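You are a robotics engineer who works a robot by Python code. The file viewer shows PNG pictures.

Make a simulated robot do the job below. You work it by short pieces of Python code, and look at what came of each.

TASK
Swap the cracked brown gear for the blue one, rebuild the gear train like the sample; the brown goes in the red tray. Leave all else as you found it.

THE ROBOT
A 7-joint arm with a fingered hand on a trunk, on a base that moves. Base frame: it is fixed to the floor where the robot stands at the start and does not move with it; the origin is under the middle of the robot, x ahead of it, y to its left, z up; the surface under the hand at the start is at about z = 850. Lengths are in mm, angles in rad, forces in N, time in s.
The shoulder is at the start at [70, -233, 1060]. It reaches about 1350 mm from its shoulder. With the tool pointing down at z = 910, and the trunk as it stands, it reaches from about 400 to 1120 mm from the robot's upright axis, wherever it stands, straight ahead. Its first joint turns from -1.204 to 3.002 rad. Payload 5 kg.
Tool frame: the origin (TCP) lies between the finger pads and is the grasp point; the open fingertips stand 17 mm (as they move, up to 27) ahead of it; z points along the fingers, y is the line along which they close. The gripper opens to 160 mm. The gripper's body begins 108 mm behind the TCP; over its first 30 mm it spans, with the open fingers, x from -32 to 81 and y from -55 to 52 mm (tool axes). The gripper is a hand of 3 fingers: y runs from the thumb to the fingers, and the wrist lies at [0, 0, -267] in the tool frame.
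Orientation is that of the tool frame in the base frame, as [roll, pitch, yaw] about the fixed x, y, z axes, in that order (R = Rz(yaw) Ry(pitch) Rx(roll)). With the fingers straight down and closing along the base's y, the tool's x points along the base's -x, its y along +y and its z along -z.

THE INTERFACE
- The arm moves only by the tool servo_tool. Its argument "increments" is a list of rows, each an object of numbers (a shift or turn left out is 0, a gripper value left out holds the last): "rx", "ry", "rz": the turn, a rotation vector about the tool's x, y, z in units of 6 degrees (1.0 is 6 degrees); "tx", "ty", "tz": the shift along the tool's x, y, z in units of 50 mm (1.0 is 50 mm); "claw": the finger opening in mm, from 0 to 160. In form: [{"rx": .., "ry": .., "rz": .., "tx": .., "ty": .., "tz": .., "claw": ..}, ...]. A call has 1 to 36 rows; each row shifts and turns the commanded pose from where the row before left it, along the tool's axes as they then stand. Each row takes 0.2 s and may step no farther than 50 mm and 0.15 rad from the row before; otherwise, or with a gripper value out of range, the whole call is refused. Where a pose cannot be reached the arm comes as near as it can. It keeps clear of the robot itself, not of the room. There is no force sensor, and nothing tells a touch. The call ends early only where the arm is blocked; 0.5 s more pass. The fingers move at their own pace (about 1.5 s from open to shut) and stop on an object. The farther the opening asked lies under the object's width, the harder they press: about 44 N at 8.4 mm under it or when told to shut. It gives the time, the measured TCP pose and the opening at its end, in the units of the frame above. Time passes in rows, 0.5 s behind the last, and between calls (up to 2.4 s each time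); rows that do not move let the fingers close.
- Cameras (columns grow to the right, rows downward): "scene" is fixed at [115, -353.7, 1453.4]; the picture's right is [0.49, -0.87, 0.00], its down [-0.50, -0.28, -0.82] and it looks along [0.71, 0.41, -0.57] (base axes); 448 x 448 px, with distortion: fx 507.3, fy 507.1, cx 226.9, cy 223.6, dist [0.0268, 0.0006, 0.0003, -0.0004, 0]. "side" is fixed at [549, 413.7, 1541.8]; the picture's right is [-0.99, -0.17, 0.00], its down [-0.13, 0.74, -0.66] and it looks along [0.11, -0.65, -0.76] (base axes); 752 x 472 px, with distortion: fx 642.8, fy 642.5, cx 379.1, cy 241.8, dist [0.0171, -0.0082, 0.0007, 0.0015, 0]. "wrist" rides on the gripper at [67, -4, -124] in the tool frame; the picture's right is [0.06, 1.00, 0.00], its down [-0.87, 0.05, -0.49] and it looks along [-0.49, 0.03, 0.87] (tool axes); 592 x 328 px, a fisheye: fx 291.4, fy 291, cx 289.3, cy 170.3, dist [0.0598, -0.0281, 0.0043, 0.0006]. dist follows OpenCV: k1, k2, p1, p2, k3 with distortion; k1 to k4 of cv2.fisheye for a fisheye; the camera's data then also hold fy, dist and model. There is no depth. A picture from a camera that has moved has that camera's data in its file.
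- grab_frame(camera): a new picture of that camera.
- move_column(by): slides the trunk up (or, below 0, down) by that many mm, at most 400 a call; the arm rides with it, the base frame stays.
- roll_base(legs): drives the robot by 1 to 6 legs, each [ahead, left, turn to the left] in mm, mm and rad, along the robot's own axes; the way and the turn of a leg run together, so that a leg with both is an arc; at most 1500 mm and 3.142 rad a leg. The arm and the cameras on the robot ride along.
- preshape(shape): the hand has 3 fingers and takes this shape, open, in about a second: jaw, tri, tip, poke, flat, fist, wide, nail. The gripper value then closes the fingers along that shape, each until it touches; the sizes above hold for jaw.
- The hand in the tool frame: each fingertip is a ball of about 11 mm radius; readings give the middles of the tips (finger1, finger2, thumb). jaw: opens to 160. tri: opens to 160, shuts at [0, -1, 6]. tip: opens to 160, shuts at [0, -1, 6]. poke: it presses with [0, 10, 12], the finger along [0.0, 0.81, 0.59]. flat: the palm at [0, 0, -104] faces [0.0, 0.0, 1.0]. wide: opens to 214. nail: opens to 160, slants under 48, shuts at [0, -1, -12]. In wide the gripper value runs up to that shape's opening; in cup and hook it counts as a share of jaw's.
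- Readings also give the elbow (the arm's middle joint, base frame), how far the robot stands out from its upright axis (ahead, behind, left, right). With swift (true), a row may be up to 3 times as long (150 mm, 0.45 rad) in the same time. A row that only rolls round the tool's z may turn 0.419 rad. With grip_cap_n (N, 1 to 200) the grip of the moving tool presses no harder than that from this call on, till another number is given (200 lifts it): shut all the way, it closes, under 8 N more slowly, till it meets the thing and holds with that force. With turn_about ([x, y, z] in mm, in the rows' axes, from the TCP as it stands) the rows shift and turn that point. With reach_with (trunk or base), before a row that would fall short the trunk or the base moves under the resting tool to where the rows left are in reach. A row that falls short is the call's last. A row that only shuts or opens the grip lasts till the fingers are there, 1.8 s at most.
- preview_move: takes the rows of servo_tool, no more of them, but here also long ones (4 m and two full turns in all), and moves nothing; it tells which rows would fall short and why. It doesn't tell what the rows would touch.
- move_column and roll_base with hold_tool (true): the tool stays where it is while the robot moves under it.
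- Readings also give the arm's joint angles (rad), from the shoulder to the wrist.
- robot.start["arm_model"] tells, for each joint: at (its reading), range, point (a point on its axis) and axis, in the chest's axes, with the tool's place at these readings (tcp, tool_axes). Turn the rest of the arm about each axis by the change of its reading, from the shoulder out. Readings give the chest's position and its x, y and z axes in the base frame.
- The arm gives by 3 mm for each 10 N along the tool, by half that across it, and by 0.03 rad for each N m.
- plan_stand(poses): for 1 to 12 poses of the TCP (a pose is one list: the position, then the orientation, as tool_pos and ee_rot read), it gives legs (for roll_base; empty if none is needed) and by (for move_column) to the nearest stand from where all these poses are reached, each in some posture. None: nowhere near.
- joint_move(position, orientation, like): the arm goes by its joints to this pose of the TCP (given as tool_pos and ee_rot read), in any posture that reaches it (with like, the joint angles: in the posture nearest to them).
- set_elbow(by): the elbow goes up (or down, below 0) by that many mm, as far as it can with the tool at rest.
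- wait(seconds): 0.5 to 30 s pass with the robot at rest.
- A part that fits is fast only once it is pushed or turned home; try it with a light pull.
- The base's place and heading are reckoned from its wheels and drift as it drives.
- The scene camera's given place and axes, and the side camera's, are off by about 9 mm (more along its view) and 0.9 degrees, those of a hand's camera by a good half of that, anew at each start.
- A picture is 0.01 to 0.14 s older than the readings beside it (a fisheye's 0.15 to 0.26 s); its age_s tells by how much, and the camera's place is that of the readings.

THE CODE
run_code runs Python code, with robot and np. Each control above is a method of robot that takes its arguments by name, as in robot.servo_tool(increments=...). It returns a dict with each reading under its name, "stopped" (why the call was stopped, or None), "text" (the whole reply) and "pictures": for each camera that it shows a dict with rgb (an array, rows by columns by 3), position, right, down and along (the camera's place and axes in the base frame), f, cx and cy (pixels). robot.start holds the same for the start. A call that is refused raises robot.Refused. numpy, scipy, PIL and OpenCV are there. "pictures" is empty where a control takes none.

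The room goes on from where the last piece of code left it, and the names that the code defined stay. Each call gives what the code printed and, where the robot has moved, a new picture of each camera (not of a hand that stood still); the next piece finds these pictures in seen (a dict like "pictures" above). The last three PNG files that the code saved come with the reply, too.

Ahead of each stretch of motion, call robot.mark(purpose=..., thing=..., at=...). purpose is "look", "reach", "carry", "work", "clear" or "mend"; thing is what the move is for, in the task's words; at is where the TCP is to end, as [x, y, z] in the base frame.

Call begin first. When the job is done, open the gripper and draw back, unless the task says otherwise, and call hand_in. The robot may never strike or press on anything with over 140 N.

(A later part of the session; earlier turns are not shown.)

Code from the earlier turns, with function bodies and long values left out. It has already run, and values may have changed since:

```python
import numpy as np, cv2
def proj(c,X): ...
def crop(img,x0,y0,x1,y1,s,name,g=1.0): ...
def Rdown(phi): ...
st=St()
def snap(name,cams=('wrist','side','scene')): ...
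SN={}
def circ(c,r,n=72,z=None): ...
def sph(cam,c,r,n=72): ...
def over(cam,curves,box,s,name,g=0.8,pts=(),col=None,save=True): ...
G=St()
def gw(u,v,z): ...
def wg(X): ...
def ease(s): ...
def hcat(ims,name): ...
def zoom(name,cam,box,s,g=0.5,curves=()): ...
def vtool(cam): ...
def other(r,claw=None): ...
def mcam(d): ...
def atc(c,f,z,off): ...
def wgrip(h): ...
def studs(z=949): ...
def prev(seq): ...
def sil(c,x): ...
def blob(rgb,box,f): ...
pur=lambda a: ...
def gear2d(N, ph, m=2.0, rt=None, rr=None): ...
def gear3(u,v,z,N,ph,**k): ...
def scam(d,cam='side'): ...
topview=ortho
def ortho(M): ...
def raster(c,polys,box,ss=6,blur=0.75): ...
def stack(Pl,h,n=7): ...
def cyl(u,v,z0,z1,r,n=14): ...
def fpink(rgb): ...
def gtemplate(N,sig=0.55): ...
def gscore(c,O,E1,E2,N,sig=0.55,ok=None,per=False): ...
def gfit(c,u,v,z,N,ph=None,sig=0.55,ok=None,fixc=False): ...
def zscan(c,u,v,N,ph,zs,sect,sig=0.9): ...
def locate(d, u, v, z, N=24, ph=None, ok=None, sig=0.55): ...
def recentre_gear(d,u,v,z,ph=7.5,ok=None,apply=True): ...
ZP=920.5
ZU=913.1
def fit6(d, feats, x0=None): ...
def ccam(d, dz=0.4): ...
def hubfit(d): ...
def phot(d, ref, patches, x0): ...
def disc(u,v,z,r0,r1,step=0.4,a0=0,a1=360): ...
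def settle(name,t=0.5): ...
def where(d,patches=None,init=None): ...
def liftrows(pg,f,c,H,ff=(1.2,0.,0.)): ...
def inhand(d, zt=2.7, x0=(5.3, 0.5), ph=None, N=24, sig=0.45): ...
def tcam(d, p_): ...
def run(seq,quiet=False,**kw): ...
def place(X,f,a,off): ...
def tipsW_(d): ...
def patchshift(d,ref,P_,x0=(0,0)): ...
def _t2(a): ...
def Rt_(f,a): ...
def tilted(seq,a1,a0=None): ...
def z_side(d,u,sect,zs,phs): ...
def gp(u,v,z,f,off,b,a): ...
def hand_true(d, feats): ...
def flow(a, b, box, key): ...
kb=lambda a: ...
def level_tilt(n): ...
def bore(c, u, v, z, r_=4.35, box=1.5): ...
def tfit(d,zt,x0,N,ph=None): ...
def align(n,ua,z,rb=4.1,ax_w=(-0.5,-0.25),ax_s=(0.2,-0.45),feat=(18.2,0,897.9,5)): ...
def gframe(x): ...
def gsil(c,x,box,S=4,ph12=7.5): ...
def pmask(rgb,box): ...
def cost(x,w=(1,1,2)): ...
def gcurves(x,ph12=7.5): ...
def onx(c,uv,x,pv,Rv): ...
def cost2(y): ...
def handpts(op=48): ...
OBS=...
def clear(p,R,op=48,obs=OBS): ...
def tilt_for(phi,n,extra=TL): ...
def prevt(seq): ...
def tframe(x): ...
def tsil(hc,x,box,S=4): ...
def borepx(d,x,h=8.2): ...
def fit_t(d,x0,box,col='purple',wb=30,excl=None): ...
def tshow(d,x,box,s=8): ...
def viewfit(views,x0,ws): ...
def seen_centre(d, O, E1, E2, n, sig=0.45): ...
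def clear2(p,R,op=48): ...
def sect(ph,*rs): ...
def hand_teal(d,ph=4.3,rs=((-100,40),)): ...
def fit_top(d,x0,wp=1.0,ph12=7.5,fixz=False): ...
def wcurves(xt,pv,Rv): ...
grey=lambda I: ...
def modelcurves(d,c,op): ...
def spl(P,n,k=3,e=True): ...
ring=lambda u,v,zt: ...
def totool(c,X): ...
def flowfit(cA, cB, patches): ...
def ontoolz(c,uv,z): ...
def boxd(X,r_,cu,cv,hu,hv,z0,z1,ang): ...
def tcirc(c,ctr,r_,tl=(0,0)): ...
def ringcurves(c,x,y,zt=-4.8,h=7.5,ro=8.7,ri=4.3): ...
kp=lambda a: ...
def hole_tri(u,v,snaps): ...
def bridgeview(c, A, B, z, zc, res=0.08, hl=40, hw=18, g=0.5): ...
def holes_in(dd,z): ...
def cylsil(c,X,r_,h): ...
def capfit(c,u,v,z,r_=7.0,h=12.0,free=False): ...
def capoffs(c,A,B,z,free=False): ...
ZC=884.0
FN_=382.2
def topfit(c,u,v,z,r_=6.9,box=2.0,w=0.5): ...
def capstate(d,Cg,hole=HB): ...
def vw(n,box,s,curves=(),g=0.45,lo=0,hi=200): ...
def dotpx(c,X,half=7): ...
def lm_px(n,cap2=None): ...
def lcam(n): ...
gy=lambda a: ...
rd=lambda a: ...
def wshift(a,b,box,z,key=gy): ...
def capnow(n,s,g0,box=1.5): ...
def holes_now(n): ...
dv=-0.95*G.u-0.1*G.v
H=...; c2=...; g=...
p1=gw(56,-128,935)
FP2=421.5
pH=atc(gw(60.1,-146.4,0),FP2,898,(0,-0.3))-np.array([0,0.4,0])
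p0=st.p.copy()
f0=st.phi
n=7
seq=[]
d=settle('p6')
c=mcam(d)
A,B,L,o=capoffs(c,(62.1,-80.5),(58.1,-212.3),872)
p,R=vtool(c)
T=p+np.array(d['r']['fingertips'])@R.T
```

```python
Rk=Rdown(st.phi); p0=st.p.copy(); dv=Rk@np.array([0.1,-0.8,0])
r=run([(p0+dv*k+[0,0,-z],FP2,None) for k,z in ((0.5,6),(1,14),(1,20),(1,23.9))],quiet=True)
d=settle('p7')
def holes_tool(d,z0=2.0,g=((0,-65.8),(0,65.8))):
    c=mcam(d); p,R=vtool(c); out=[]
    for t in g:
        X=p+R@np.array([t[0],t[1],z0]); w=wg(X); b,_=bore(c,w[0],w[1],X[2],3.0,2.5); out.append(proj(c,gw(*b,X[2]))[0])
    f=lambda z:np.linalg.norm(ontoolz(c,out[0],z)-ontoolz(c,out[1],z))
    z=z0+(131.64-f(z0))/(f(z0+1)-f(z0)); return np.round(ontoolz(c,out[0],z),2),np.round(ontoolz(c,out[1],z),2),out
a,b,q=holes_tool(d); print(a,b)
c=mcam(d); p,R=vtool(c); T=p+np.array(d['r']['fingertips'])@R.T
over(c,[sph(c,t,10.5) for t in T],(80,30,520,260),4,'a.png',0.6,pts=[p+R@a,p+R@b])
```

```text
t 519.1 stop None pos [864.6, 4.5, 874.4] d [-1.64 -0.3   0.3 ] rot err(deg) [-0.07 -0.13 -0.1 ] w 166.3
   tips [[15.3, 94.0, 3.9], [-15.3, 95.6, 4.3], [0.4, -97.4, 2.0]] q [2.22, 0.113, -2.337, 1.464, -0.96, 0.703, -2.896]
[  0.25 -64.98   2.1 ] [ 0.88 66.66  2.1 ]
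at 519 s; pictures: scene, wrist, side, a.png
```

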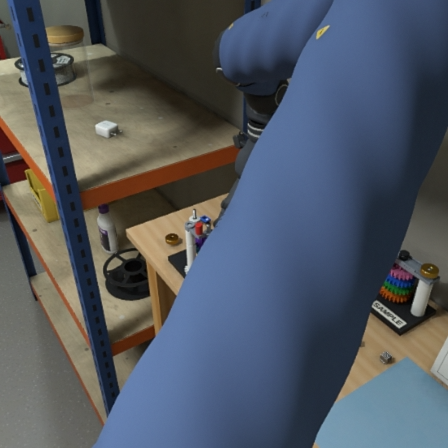

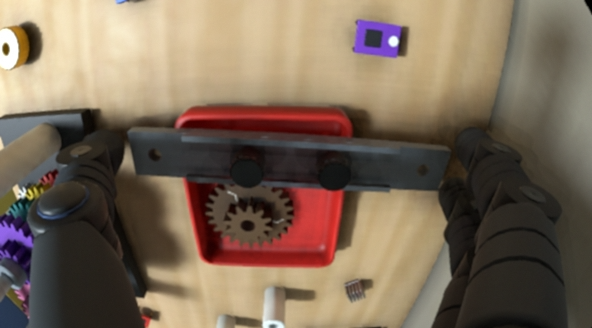

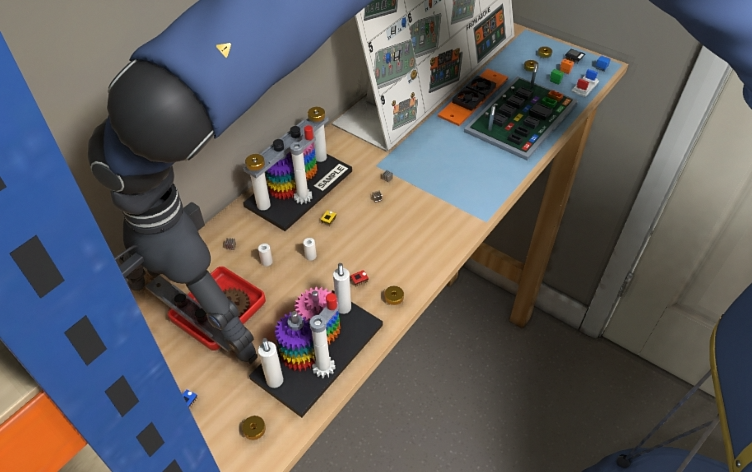

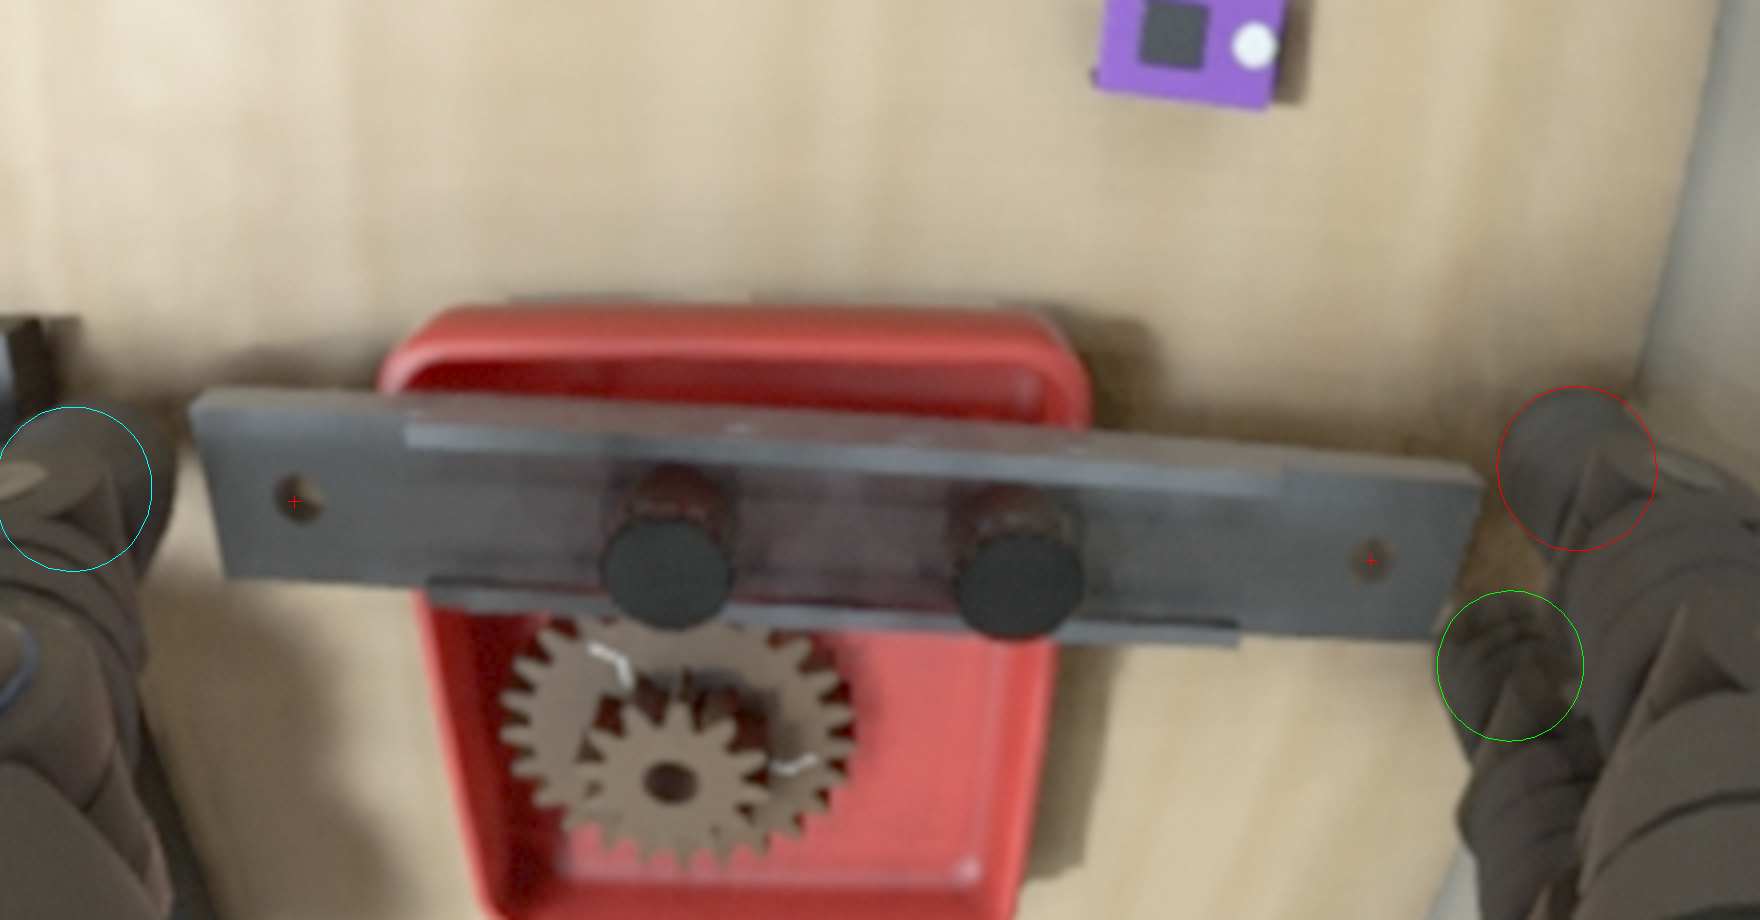

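```python
r=run([(st.p,FP2,0)],grip_cap_n=6)
d=settle('p8',0.5)
a,b,q=holes_tool(d); print(a,b)
r=run([(st.p,FP2,148)],grip_cap_n=22)
d=settle('p9',0.5)
a,b,q=holes_tool(d); print(a,b)
c=mcam(d); p,R=vtool(c); T=p+np.array(d['r']['fingertips'])@R.T
over(c,[sph(c,t,10.5) for t in T],(80,30,520,260),4,'a.png',0.6,pts=[p+R@a,p+R@b])
ims=[]
for n in ('p7','p9'):
    a,b,q=holes_tool(SN[n]); cc=mcam(SN[n]); p,R=vtool(cc); ims.append(bridgeview(cc,p+R@a,p+R@b,0,11.5,0.09,g=0.45))
hcat(ims,'b.png')
```

```text
t 520.4 stop None pos [864.6, 4.4, 874.8] d [-1.64 -0.4   0.7 ] rot err(deg) [-0.02 -0.03 -0.1 ] w 156.7
   tips [[15.6, 87.0, 6.9], [-14.9, 86.0, 7.5], [-0.4, -91.4, 4.9]] q [2.22, 0.113, -2.337, 1.463, -0.96, 0.705, -2.896]
t 520.9 stop None pos [864.6, 4.5, 874.8] d [-1.64 -0.3   0.7 ] rot err(deg) [ 0.02  0.03 -0.1 ] w 156.8
   tips [[15.6, 87.0, 6.9], [-14.9, 86.0, 7.5], [-0.4, -91.4, 4.9]] q [2.22, 0.113, -2.337, 1.463, -0.96, 0.705, -2.896]
[  0.03 -67.2    2.5 ] [ 0.26 64.44  2.5 ]
t 521.6 stop None pos [864.6, 4.5, 874.2] d [-1.64 -0.3   0.1 ] rot err(deg) [ 0.02  0.03 -0.1 ] w 156.6
   tips [[14.8, 85.8, 7.2], [-15.5, 85.1, 7.1], [-0.5, -90.1, 5.9]] q [2.22, 0.113, -2.337, 1.461, -0.96, 0.707, -2.897]
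t 522.1 stop None pos [864.6, 4.4, 874.1] d [-1.64 -0.4   0.  ] rot err(deg) [-0.    0.24  0.08] w 156.1
   tips [[14.8, 85.8, 7.2], [-15.5, 85.1, 7.1], [-0.5, -90.1, 5.9]] q [2.22, 0.113, -2.337, 1.461, -0.962, 0.709, -2.897]
[  0.35 -67.08   2.81] [ 0.58 64.56  2.81]
at 522 s; pictures: scene, wrist, side, a.png, b.png
```

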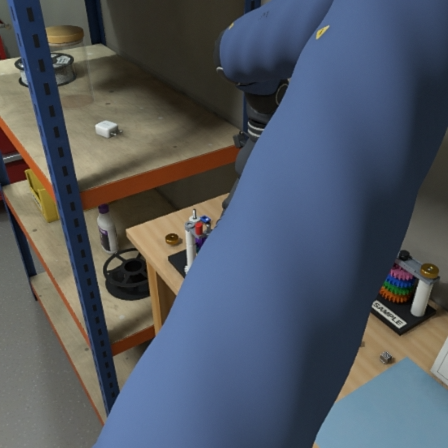

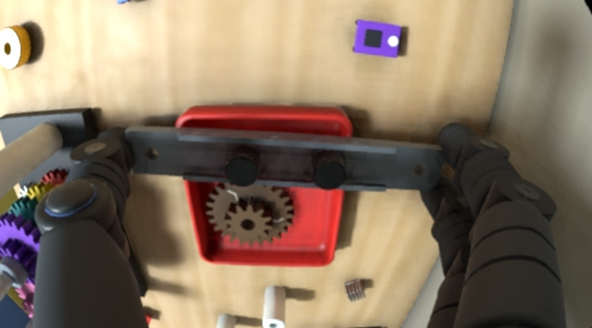

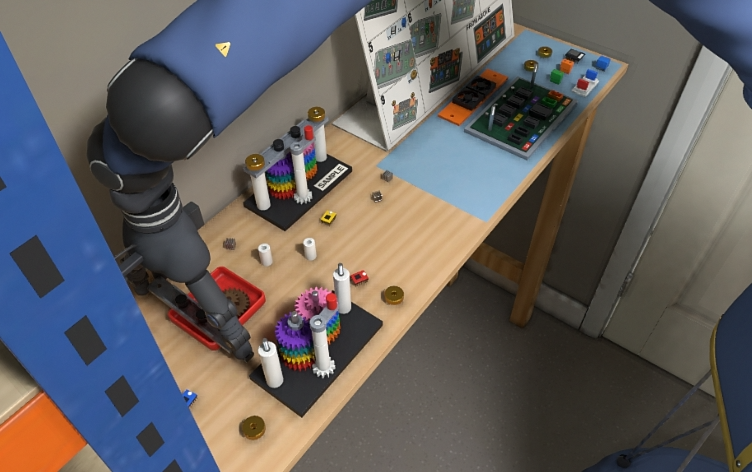

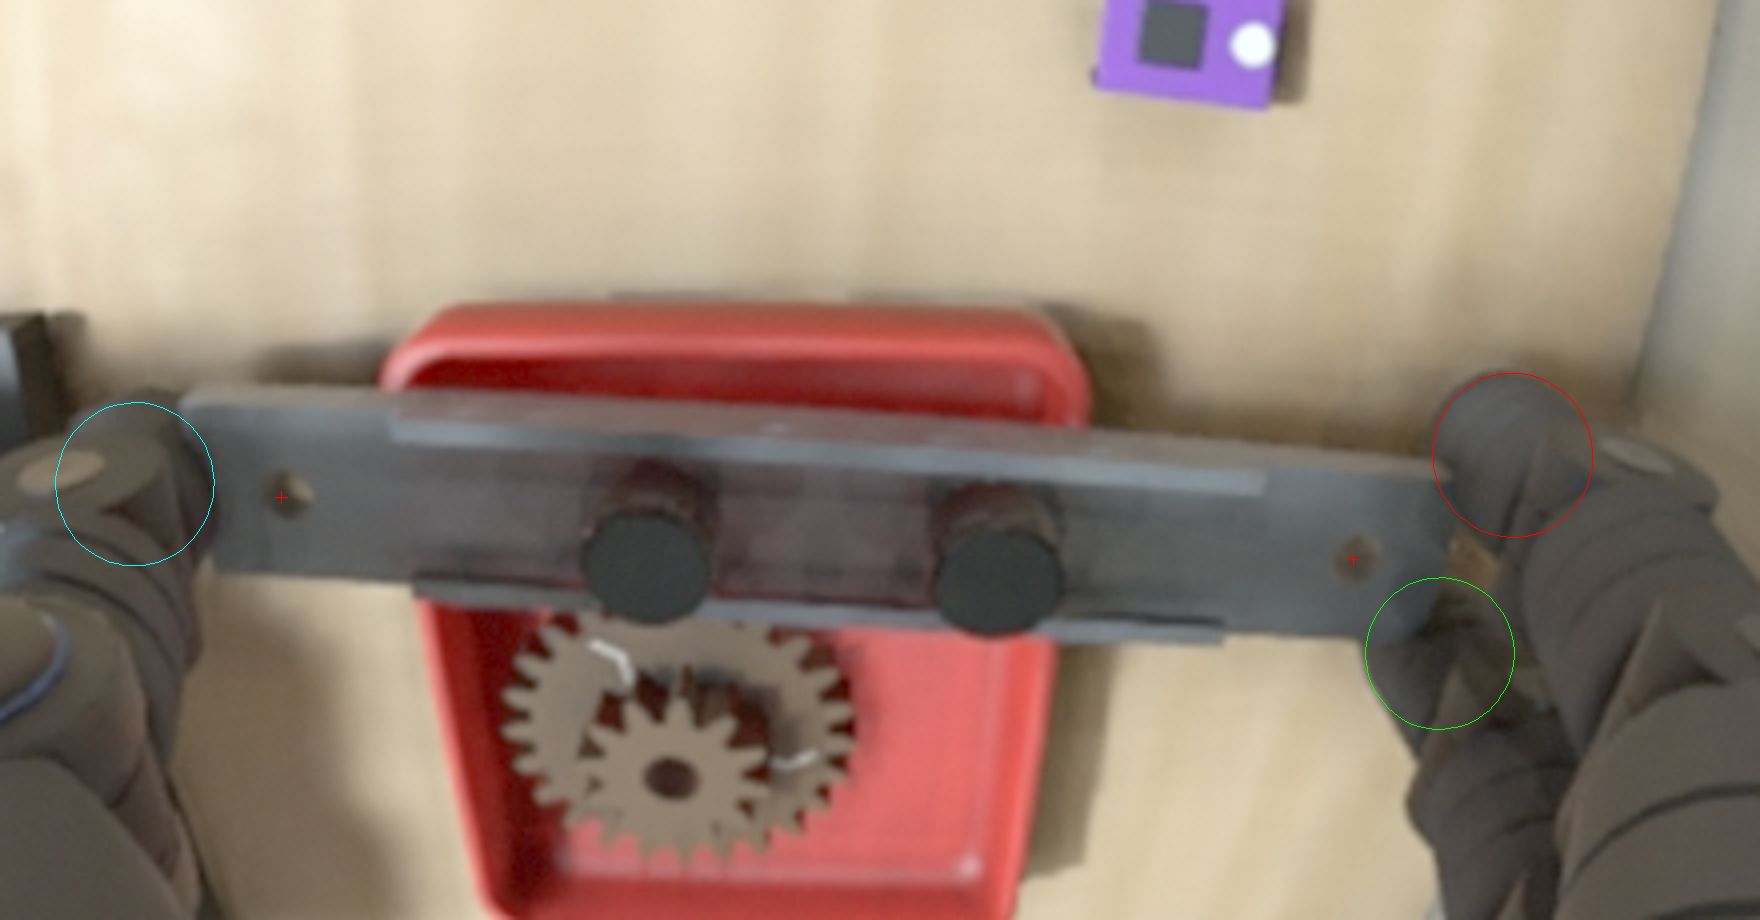

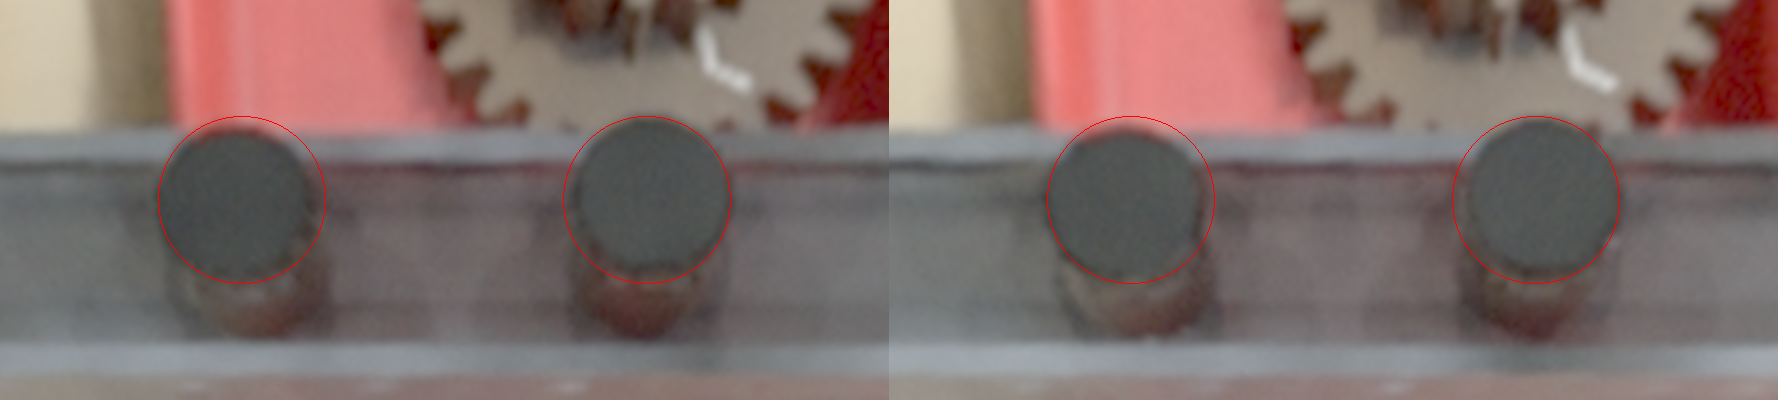

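```python
OFFB2=np.array([0.45,-0.9,0]); FB2_=333.2+0.1
pB=atc(G.o,FB2_,963,OFFB2)-np.array([-0.6,0.0,0])
robot.mark(purpose='carry',thing='bridge of the gearbox, with its two caps',at=[float(pB[0]),float(pB[1]),938.5])
p0=st.p.copy(); f0=st.phi
P=[p0,p0+[0,0,45],gw(56,-138,975),gw(30,-95,988),gw(3,-30,986),pB+[0,0,18],pB]
Q=spl(P,20); seq=[(p0+[0,0,1.5],f0,None)]+[(q,f0+(FB2_-f0)*ease((i-2)/14),None) for i,q in enumerate(Q)]
def bridge_clear(p,f):
    R=Rdown(f); S=[[x,y,z,r_] for x,y,z,r_ in [(0,-91,8,13),(15,87,8,12),(-15,87,8,12),(0,-88,-25,15),(15,85,-25,14),(-15,85,-25,14)]]+[[x,y,5,3] for x in (-10,0,10) for y in np.linspace(-76,76,20)]
    S=np.array(S); X=wg(p+S[:,:3]@R.T); out={'wall':(X[:,1]-S[:,3]+262).min()}
    for k in ('pillarA','studA','crank','axle1','axle2','knob','studB','pillarB','crankarm','stack1'):
        u,v,ro,zt=OBS[k]; dh=np.hypot(X[:,0]-u,X[:,1]-v)-ro; dz=X[:,2]-zt; out[k]=(np.where((dh>0)&(dz>0),np.hypot(dh,dz),np.maximum(dh,dz))-S[:,3]).min()
    k=min(out,key=out.get); return k,round(float(out[k]),1)
for row in seq: print(np.round(wg(row[0]),1),round(row[1],1),bridge_clear(row[0],row[1]))
print(prev(seq)[:60])
```

```text
[  59.9 -146.1  875.6] 421.5 ('wall', 16.5)
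[  59.9 -146.   881.4] 421.5 ('wall', 16.6)
[  59.8 -145.9  890.4] 421.5 ('wall', 16.7)
[  59.6 -145.5  900.9] 421.5 ('wall', 17.1)
[  59.2 -144.7  912.7] 417.7 ('wall', 17.2)
[  58.5 -143.4  925.6] 412.8 ('wall', 18.3)
[  57.3 -141.2  939.3] 406.9 ('wall', 21.1)
[  55.2 -137.3  953.4] 400.2 ('wall', 26.6)
[  51.4 -130.7  966.6] 392.9 ('wall', 36.3)
[  45.5 -120.5  976.8] 385.3 ('studA', 47.7)
[  38.3 -107.7  982.6] 377.4 ('studA', 47.8)
[ 31.1 -93.8 985.2] 369.6 ('studA', 46.6)
[ 24.4 -79.7 986.3] 361.9 ('studA', 44.7)
[ 18.3 -65.7 986.6] 354.6 ('studA', 41.8)
[ 12.9 -52.  986.3] 348.0 ('studA', 37.3)
[  8.3 -38.9 985.5] 342.0 ('studA', 32.7)
[  4.7 -26.4 984.4] 337.1 ('studB', 22.8)
[  2.  -15.1 982.2] 333.3 ('studB', 18.0)
[  0.3  -5.9 977.6] 333.3 ('studB', 16.6)
[ -0.5  -1.1 970.2] 333.3 ('studA', 12.4)
[ -0.6  -0.1 963. ] 333.3 ('studA', 6.0)
every row is in reach
fingertips at the last pose, as now be
at 522 s; pictures: scene, wrist, side
```

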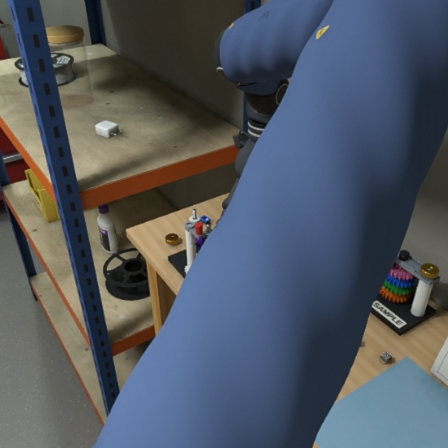

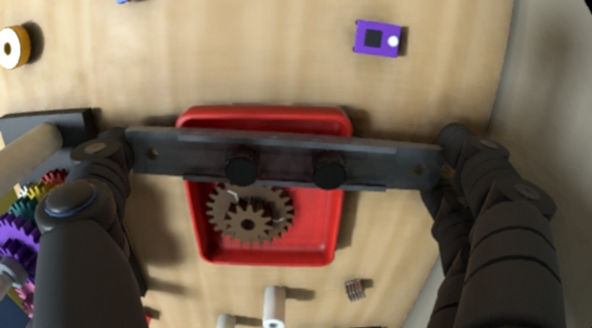

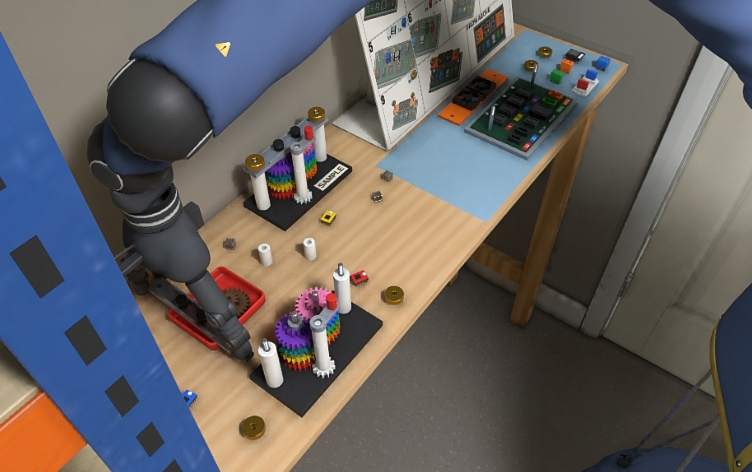

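```python
r=run(seq)
d=settle('q0',0.7)
a,b,q=holes_tool(d,3); print(a,b)
c=mcam(d); p,R=vtool(c); print(wg(p),p-st.p)
over(c,studs()+[circ(gw(s*65.82,0,930),10) for s in (1,-1)],(80,40,520,260),4,'a.png',0.6,pts=[p+R@a,p+R@b])
bridgeview(c,p+R@a,p+R@b,0,11.5,0.09,g=0.6).save('b.png')
hcat([zoom(n,'side',(235,235,375,385),6,0.7) for n in ('c3','q0')],'c.png')
```

```text
t 526.8 stop None pos [705.8, 14.0, 962.2] d [-2.84 -2.6  -0.8 ] rot err(deg) [-0.21 -0.34  0.08] w 154.9
   tips [[14.8, 85.8, 7.2], [-15.1, 84.8, 7.1], [0.2, -90.2, 5.5]] q [2.285, 0.295, -1.993, 1.808, -1.227, 0.604, -1.204]
t 527.5 stop None pos [706.0, 14.2, 962.5] d [-2.64 -2.4  -0.5 ] rot err(deg) [-0.21 -0.34  0.08] w 154.9
   tips [[14.8, 85.8, 7.2], [-15.1, 84.8, 7.1], [0.2, -90.2, 5.5]] q [2.285, 0.295, -1.993, 1.806, -1.227, 0.604, -1.204]
[  0.12 -66.96   2.72] [ 0.91 64.68  2.72]
[ -1.64   0.02 962.81] [-0.52 -0.88 -0.19]
at 527 s; pictures: scene, wrist, side, a.png, b.png, c.png
```

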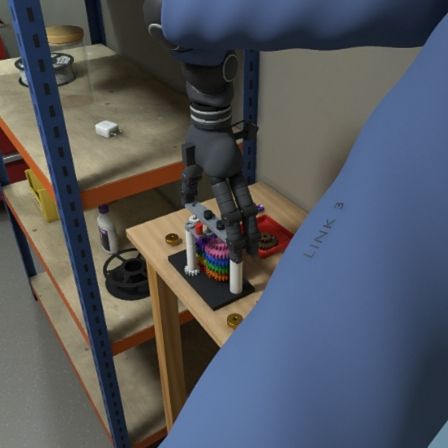

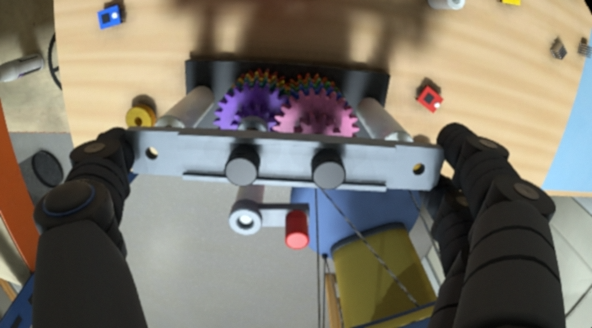

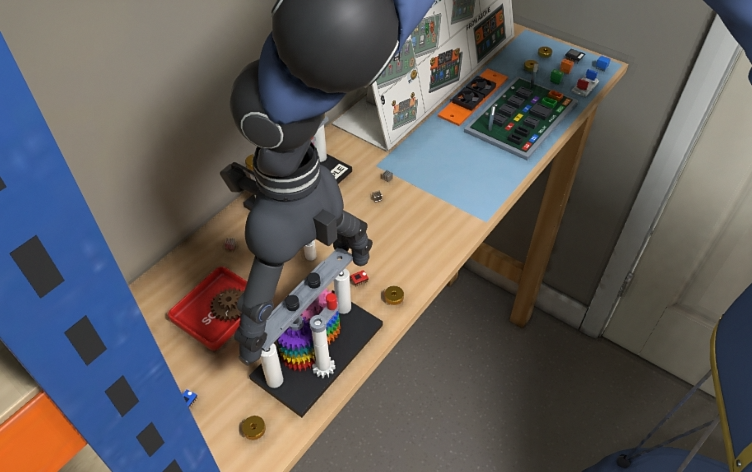

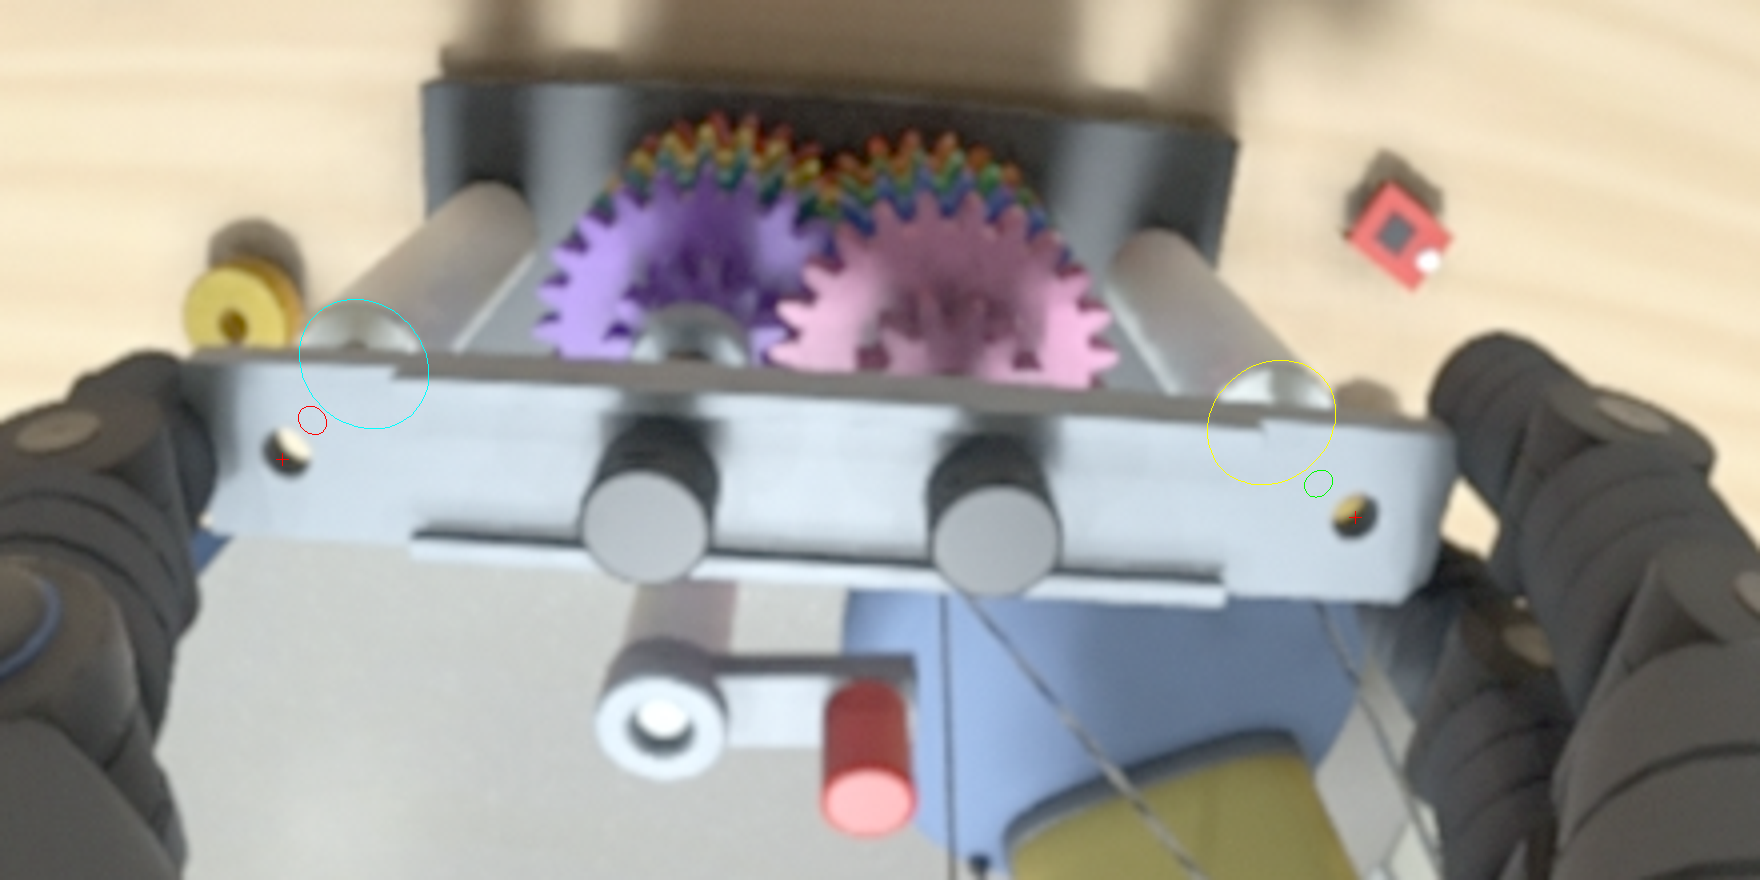

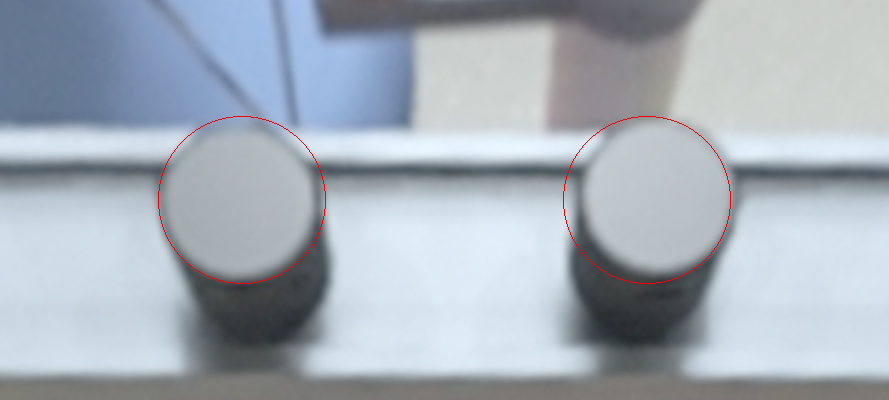

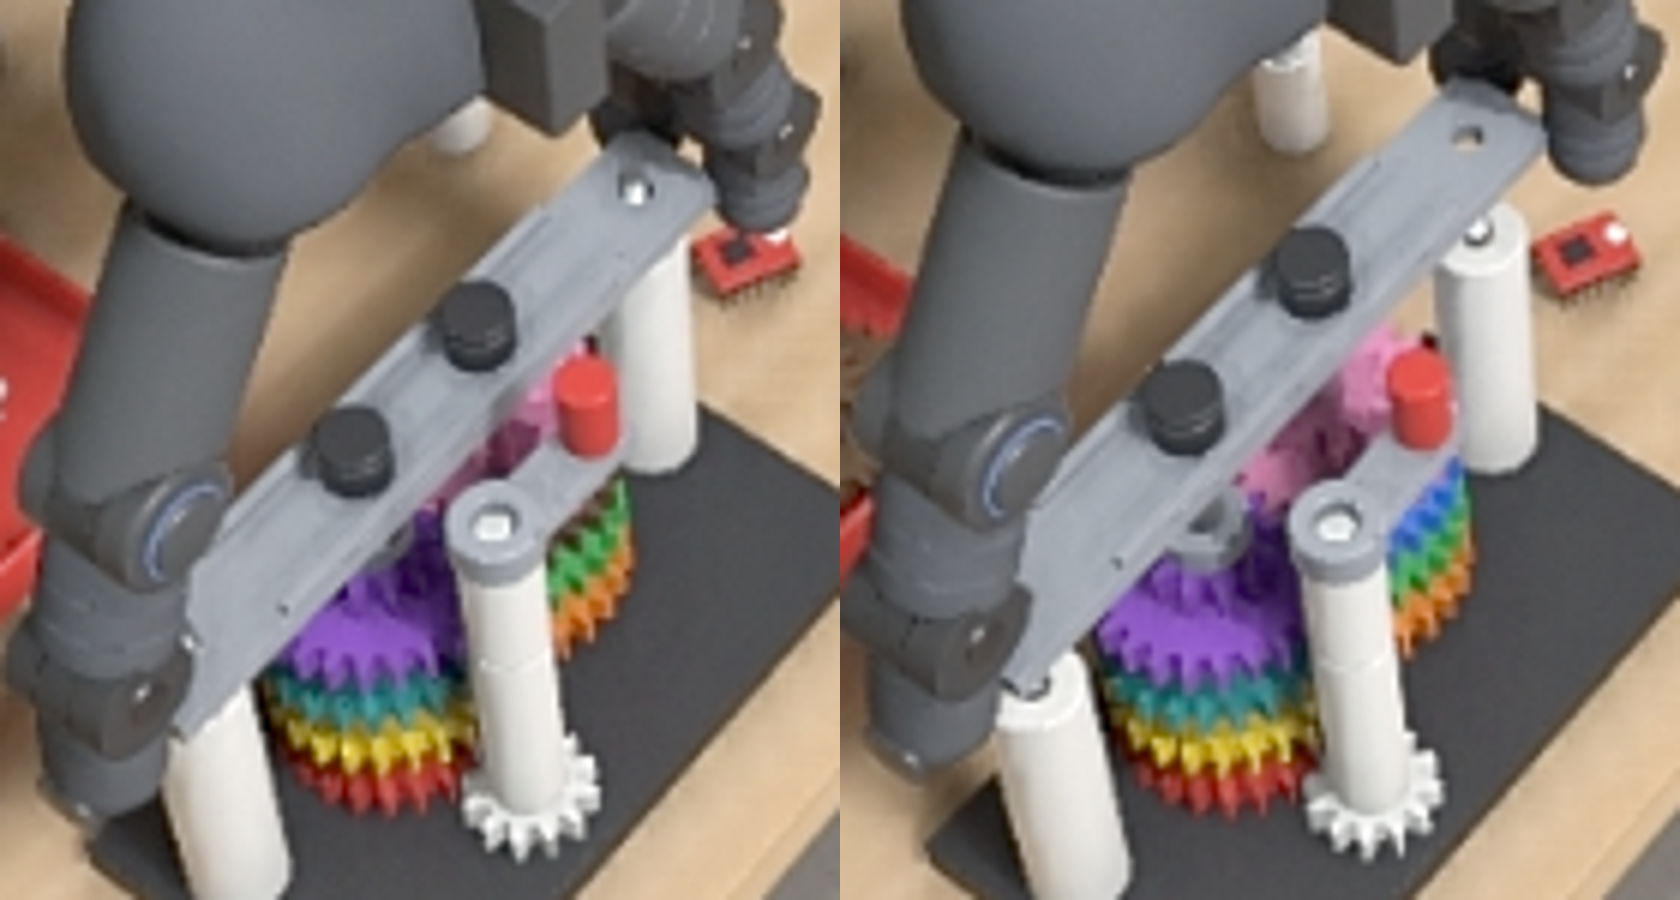

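```python
def holepx(c,X0,r_=3.35):
    w=wg(X0); t=topfit(c,w[0],w[1],X0[2],r_=r_,box=1.5,w=0.45); return proj(c,gw(*t[0],X0[2]))[0]
def holes2(d,g=((0.3,-66.3),(0.8,65)),z0=3.0):
    c=mcam(d); p,R=vtool(c); q=[holepx(c,p+R@np.array([t[0],t[1],z0])) for t in g]
    f=lambda z:np.linalg.norm(ontoolz(c,q[0],z)-ontoolz(c,q[1],z)); z=z0+(131.64-f(z0))/(f(z0+1)-f(z0))
    return np.round(ontoolz(c,q[0],z),2),np.round(ontoolz(c,q[1],z),2),q
def gearcam(d,ph=(0,11)):
    c=mcam(d); xs=[gfit(c,18.2,0,ZU,24,ph[0],0.5,sect(ph[0],(-150,-10))),gfit(c,-18.2,0,ZP,24,ph[1],0.5,sect(ph[1],(-170,-20)))]
    e=np.mean([xs[0][0][:2]-[18.2,0],xs[1][0][:2]-[-18.2,0]],0); return dict(c,position=c['position']-e[0]*G.u-e[1]*G.v),xs
for n,g,z0,ph in (('c4',((1.7,-64.6),(-1.3,66.6)),1.0,None),('q0',((0.3,-66.3),(0.8,65)),3.0,(0,11))):
    dd=SN[n]; a,b,q=holes2(dd,g,z0)
    if ph is None: cc=mcam(dd); ph=(gfit(cc,18.2,0,ZU,24)[0][2],gfit(cc,-18.2,0,ZP,24)[0][2])
    c2,xs=gearcam(dd,ph); p,R=vtool(c2); print(n,a,b,q,xs); print('   hand',np.round(wg(p),2),'cmd',np.round(wg(dd['cmd'][0]),2),'holes',np.round(wg(p+R@a),2),np.round(wg(p+R@b),2))
    sc=scam(dd); w=wg(p+R@b); print('   side B',topfit(sc,w[0],w[1],w[2],3.35,1.5,0.9))
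c2,xs=gearcam(d); p,R=vtool(c2); a,b,q=holes2(d)
hcat([topview(c2,s*65.82,0,14,930,0.05,0.7,[circ(gw(s*65.82,0,930),10)]) for s in (1,-1)]+[topview(c2,*wg(p+R@a)[:2],6,wg(p+R@a)[2],0.03,0.7,[circ(p+R@a,3.35)]),topview(c2,*wg(p+R@b)[:2],6,wg(p+R@b)[2],0.03,0.7,[circ(p+R@b,3.35)])],'a.png')
hcat([zoom(n,'scene',(175,190,265,305),8,0.7) for n in ('c3','q0')],'b.png')
```

```text
c4 [  0.57 -64.92   1.2 ] [-2.05 66.69  1.2 ] [array([152.56, 155.18]), array([421.6 , 175.84])] [(array([17.58,  0.06,  7.88]), np.float64(0.683)), (array([-18.33,   0.15,   6.89]), np.float64(0.855))]
   hand [  0.25   0.28 972.14] cmd [ -0.26  -0.03 972.  ] holes [ 65.17  -0.21 970.91] [-66.44   2.25 970.97]
   side B (array([-66.03,   1.96]), 7.62)
q0 [  0.55 -66.66   3.37] [ 0.61 64.98  3.37] [array([151.09, 153.04]), array([418.43, 168.86])] [(array([17.81, -0.34,  1.73]), np.float64(0.583)), (array([-17.41,  -0.11,  10.11]), np.float64(0.552))]
   hand [ -1.84   0.24 962.81] cmd [ -0.61  -0.05 963.  ] holes [ 64.82  -0.11 959.4 ] [-66.82  -0.6  959.48]
   side B (array([-66.32,  -0.83]), 7.53)
at 527 s; pictures: a.png, b.png
```

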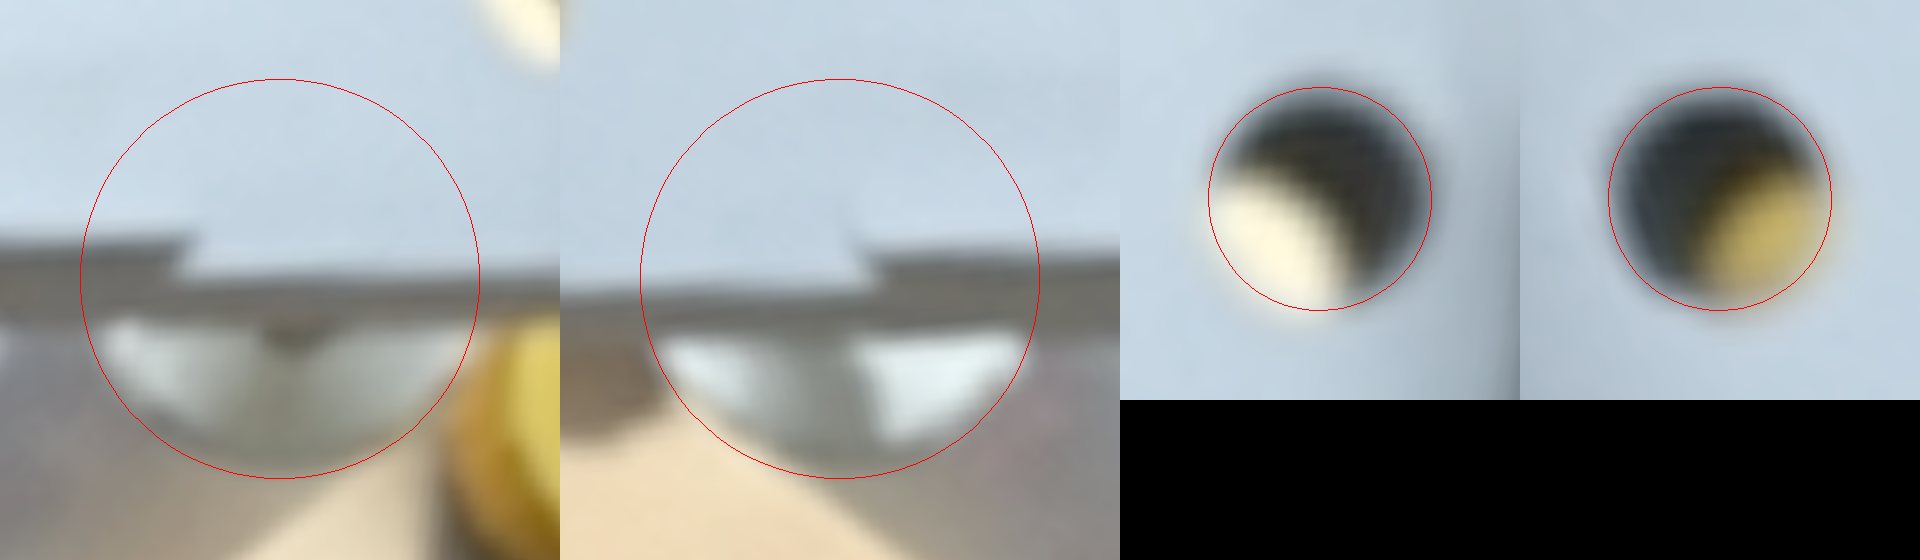

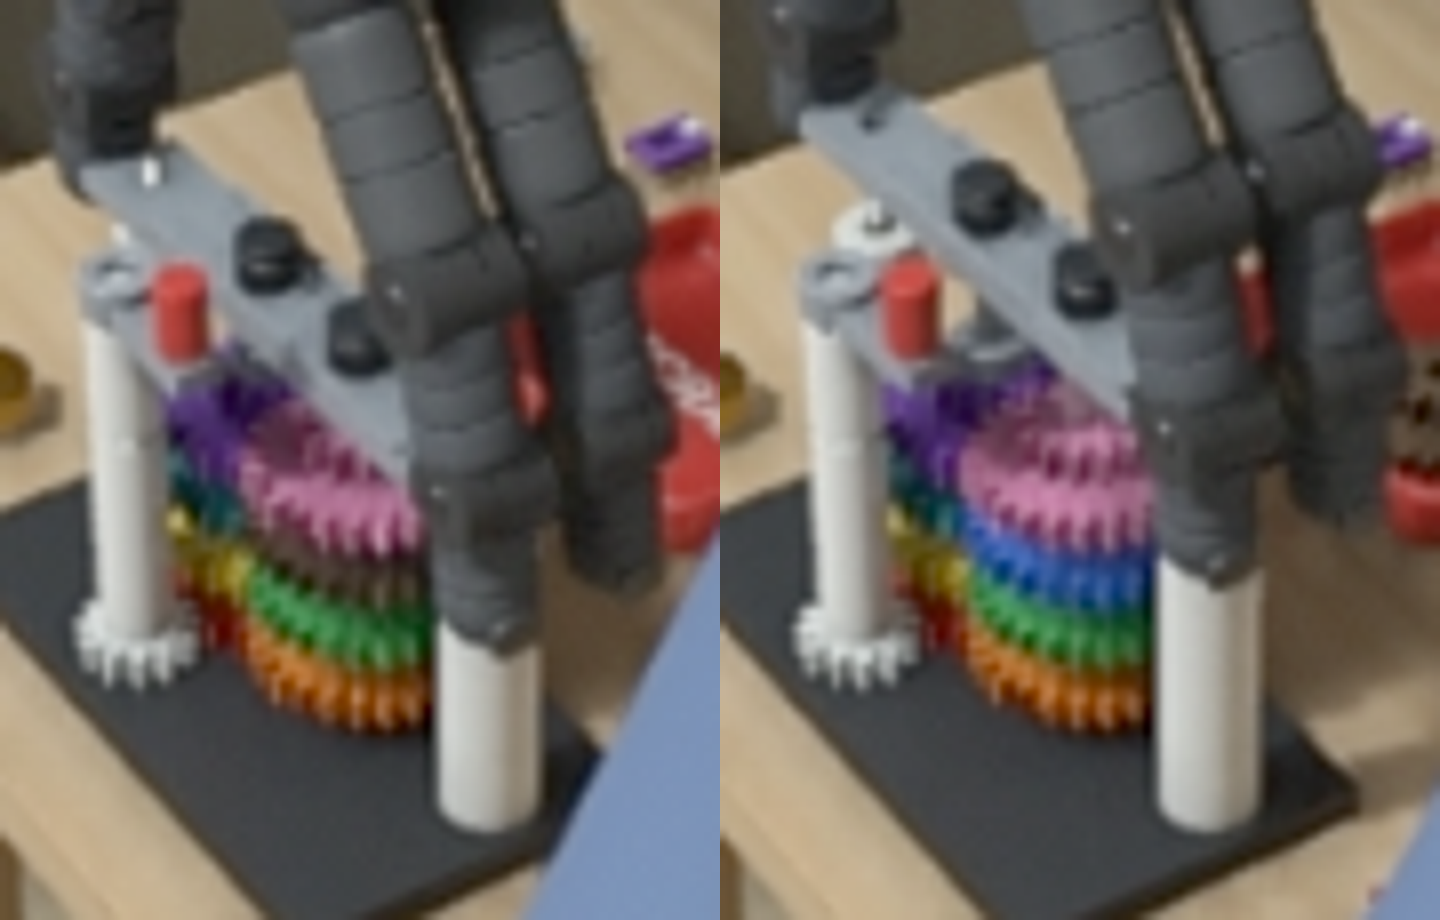

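```python
p0=st.p.copy(); dv=1.0*G.u+0.4*G.v; FB3=st.phi-0.25
r=run([(p0+dv*0.6+[0,0,-1.5],FB3,None),(p0+dv+[0,0,-3.3],FB3,None)],quiet=True)
d=settle('q1',0.7)
def bridgepose(d,show_=True):
    a,b,q=holes2(d); c2,xs=gearcam(d); p,R=vtool(c2); A=wg(p+R@a); B=wg(p+R@b)
    sc=scam(d); s_=topfit(sc,B[0],B[1],B[2],3.35,1.5,0.9)
    print(d['name'],'in hand',a,b,'gears',[(x[0],float(x[1])) for x in xs]); print('   hand-cmd',np.round(wg(p)-wg(d['cmd'][0]),2),'A',np.round(A-[65.82,0,0],2),'B',np.round(B+[65.82,0,0],2),'side B',s_[0]+[65.82,0],s_[1])
    return c2,p+R@a,p+R@b
c2,A,B=bridgepose(d)
hcat([topview(c2,s*65.82,0,14,930,0.05,0.7,[circ(gw(s*65.82,0,930),10)]) for s in (1,-1)]+[topview(c2,*wg(X)[:2],6,X[2],0.03,0.7,[circ(X,3.35),circ(gw(s*65.82,0,949),2)]) for s,X in ((1,A),(-1,B))],'a.png')
hcat([over(scam(d),[circ(gw(-65.82,0,949),2)],(322,240,362,290),16,'x.png',0.7,save=False),zoom('q1','scene',(180,190,220,240),16,0.7)],'b.png')
```

```text
t 528.8 stop None pos [706.7, 15.2, 958.9] d [-2.04 -2.5  -0.8 ] rot err(deg) [-0.21 -0.34  0.31] w 154.9
   tips [[14.8, 85.8, 7.2], [-15.1, 84.8, 7.1], [0.2, -90.2, 5.5]] q [2.281, 0.293, -1.993, 1.806, -1.225, 0.6, -1.201]
q1 in hand [  0.47 -66.72   3.32] [ 0.66 64.92  3.32] gears [(array([17.74, -0.44,  2.74]), 0.517), (array([-18.29,  -1.15,  13.7 ]), 0.471)]
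   hand-cmd [0.02 1.2  0.27] A [  1.34   1.31 956.66] B [  1.34   0.62 956.65] side B [ 0.44 -0.62] 7.63
at 529 s; pictures: scene, wrist, side, a.png, b.png
```

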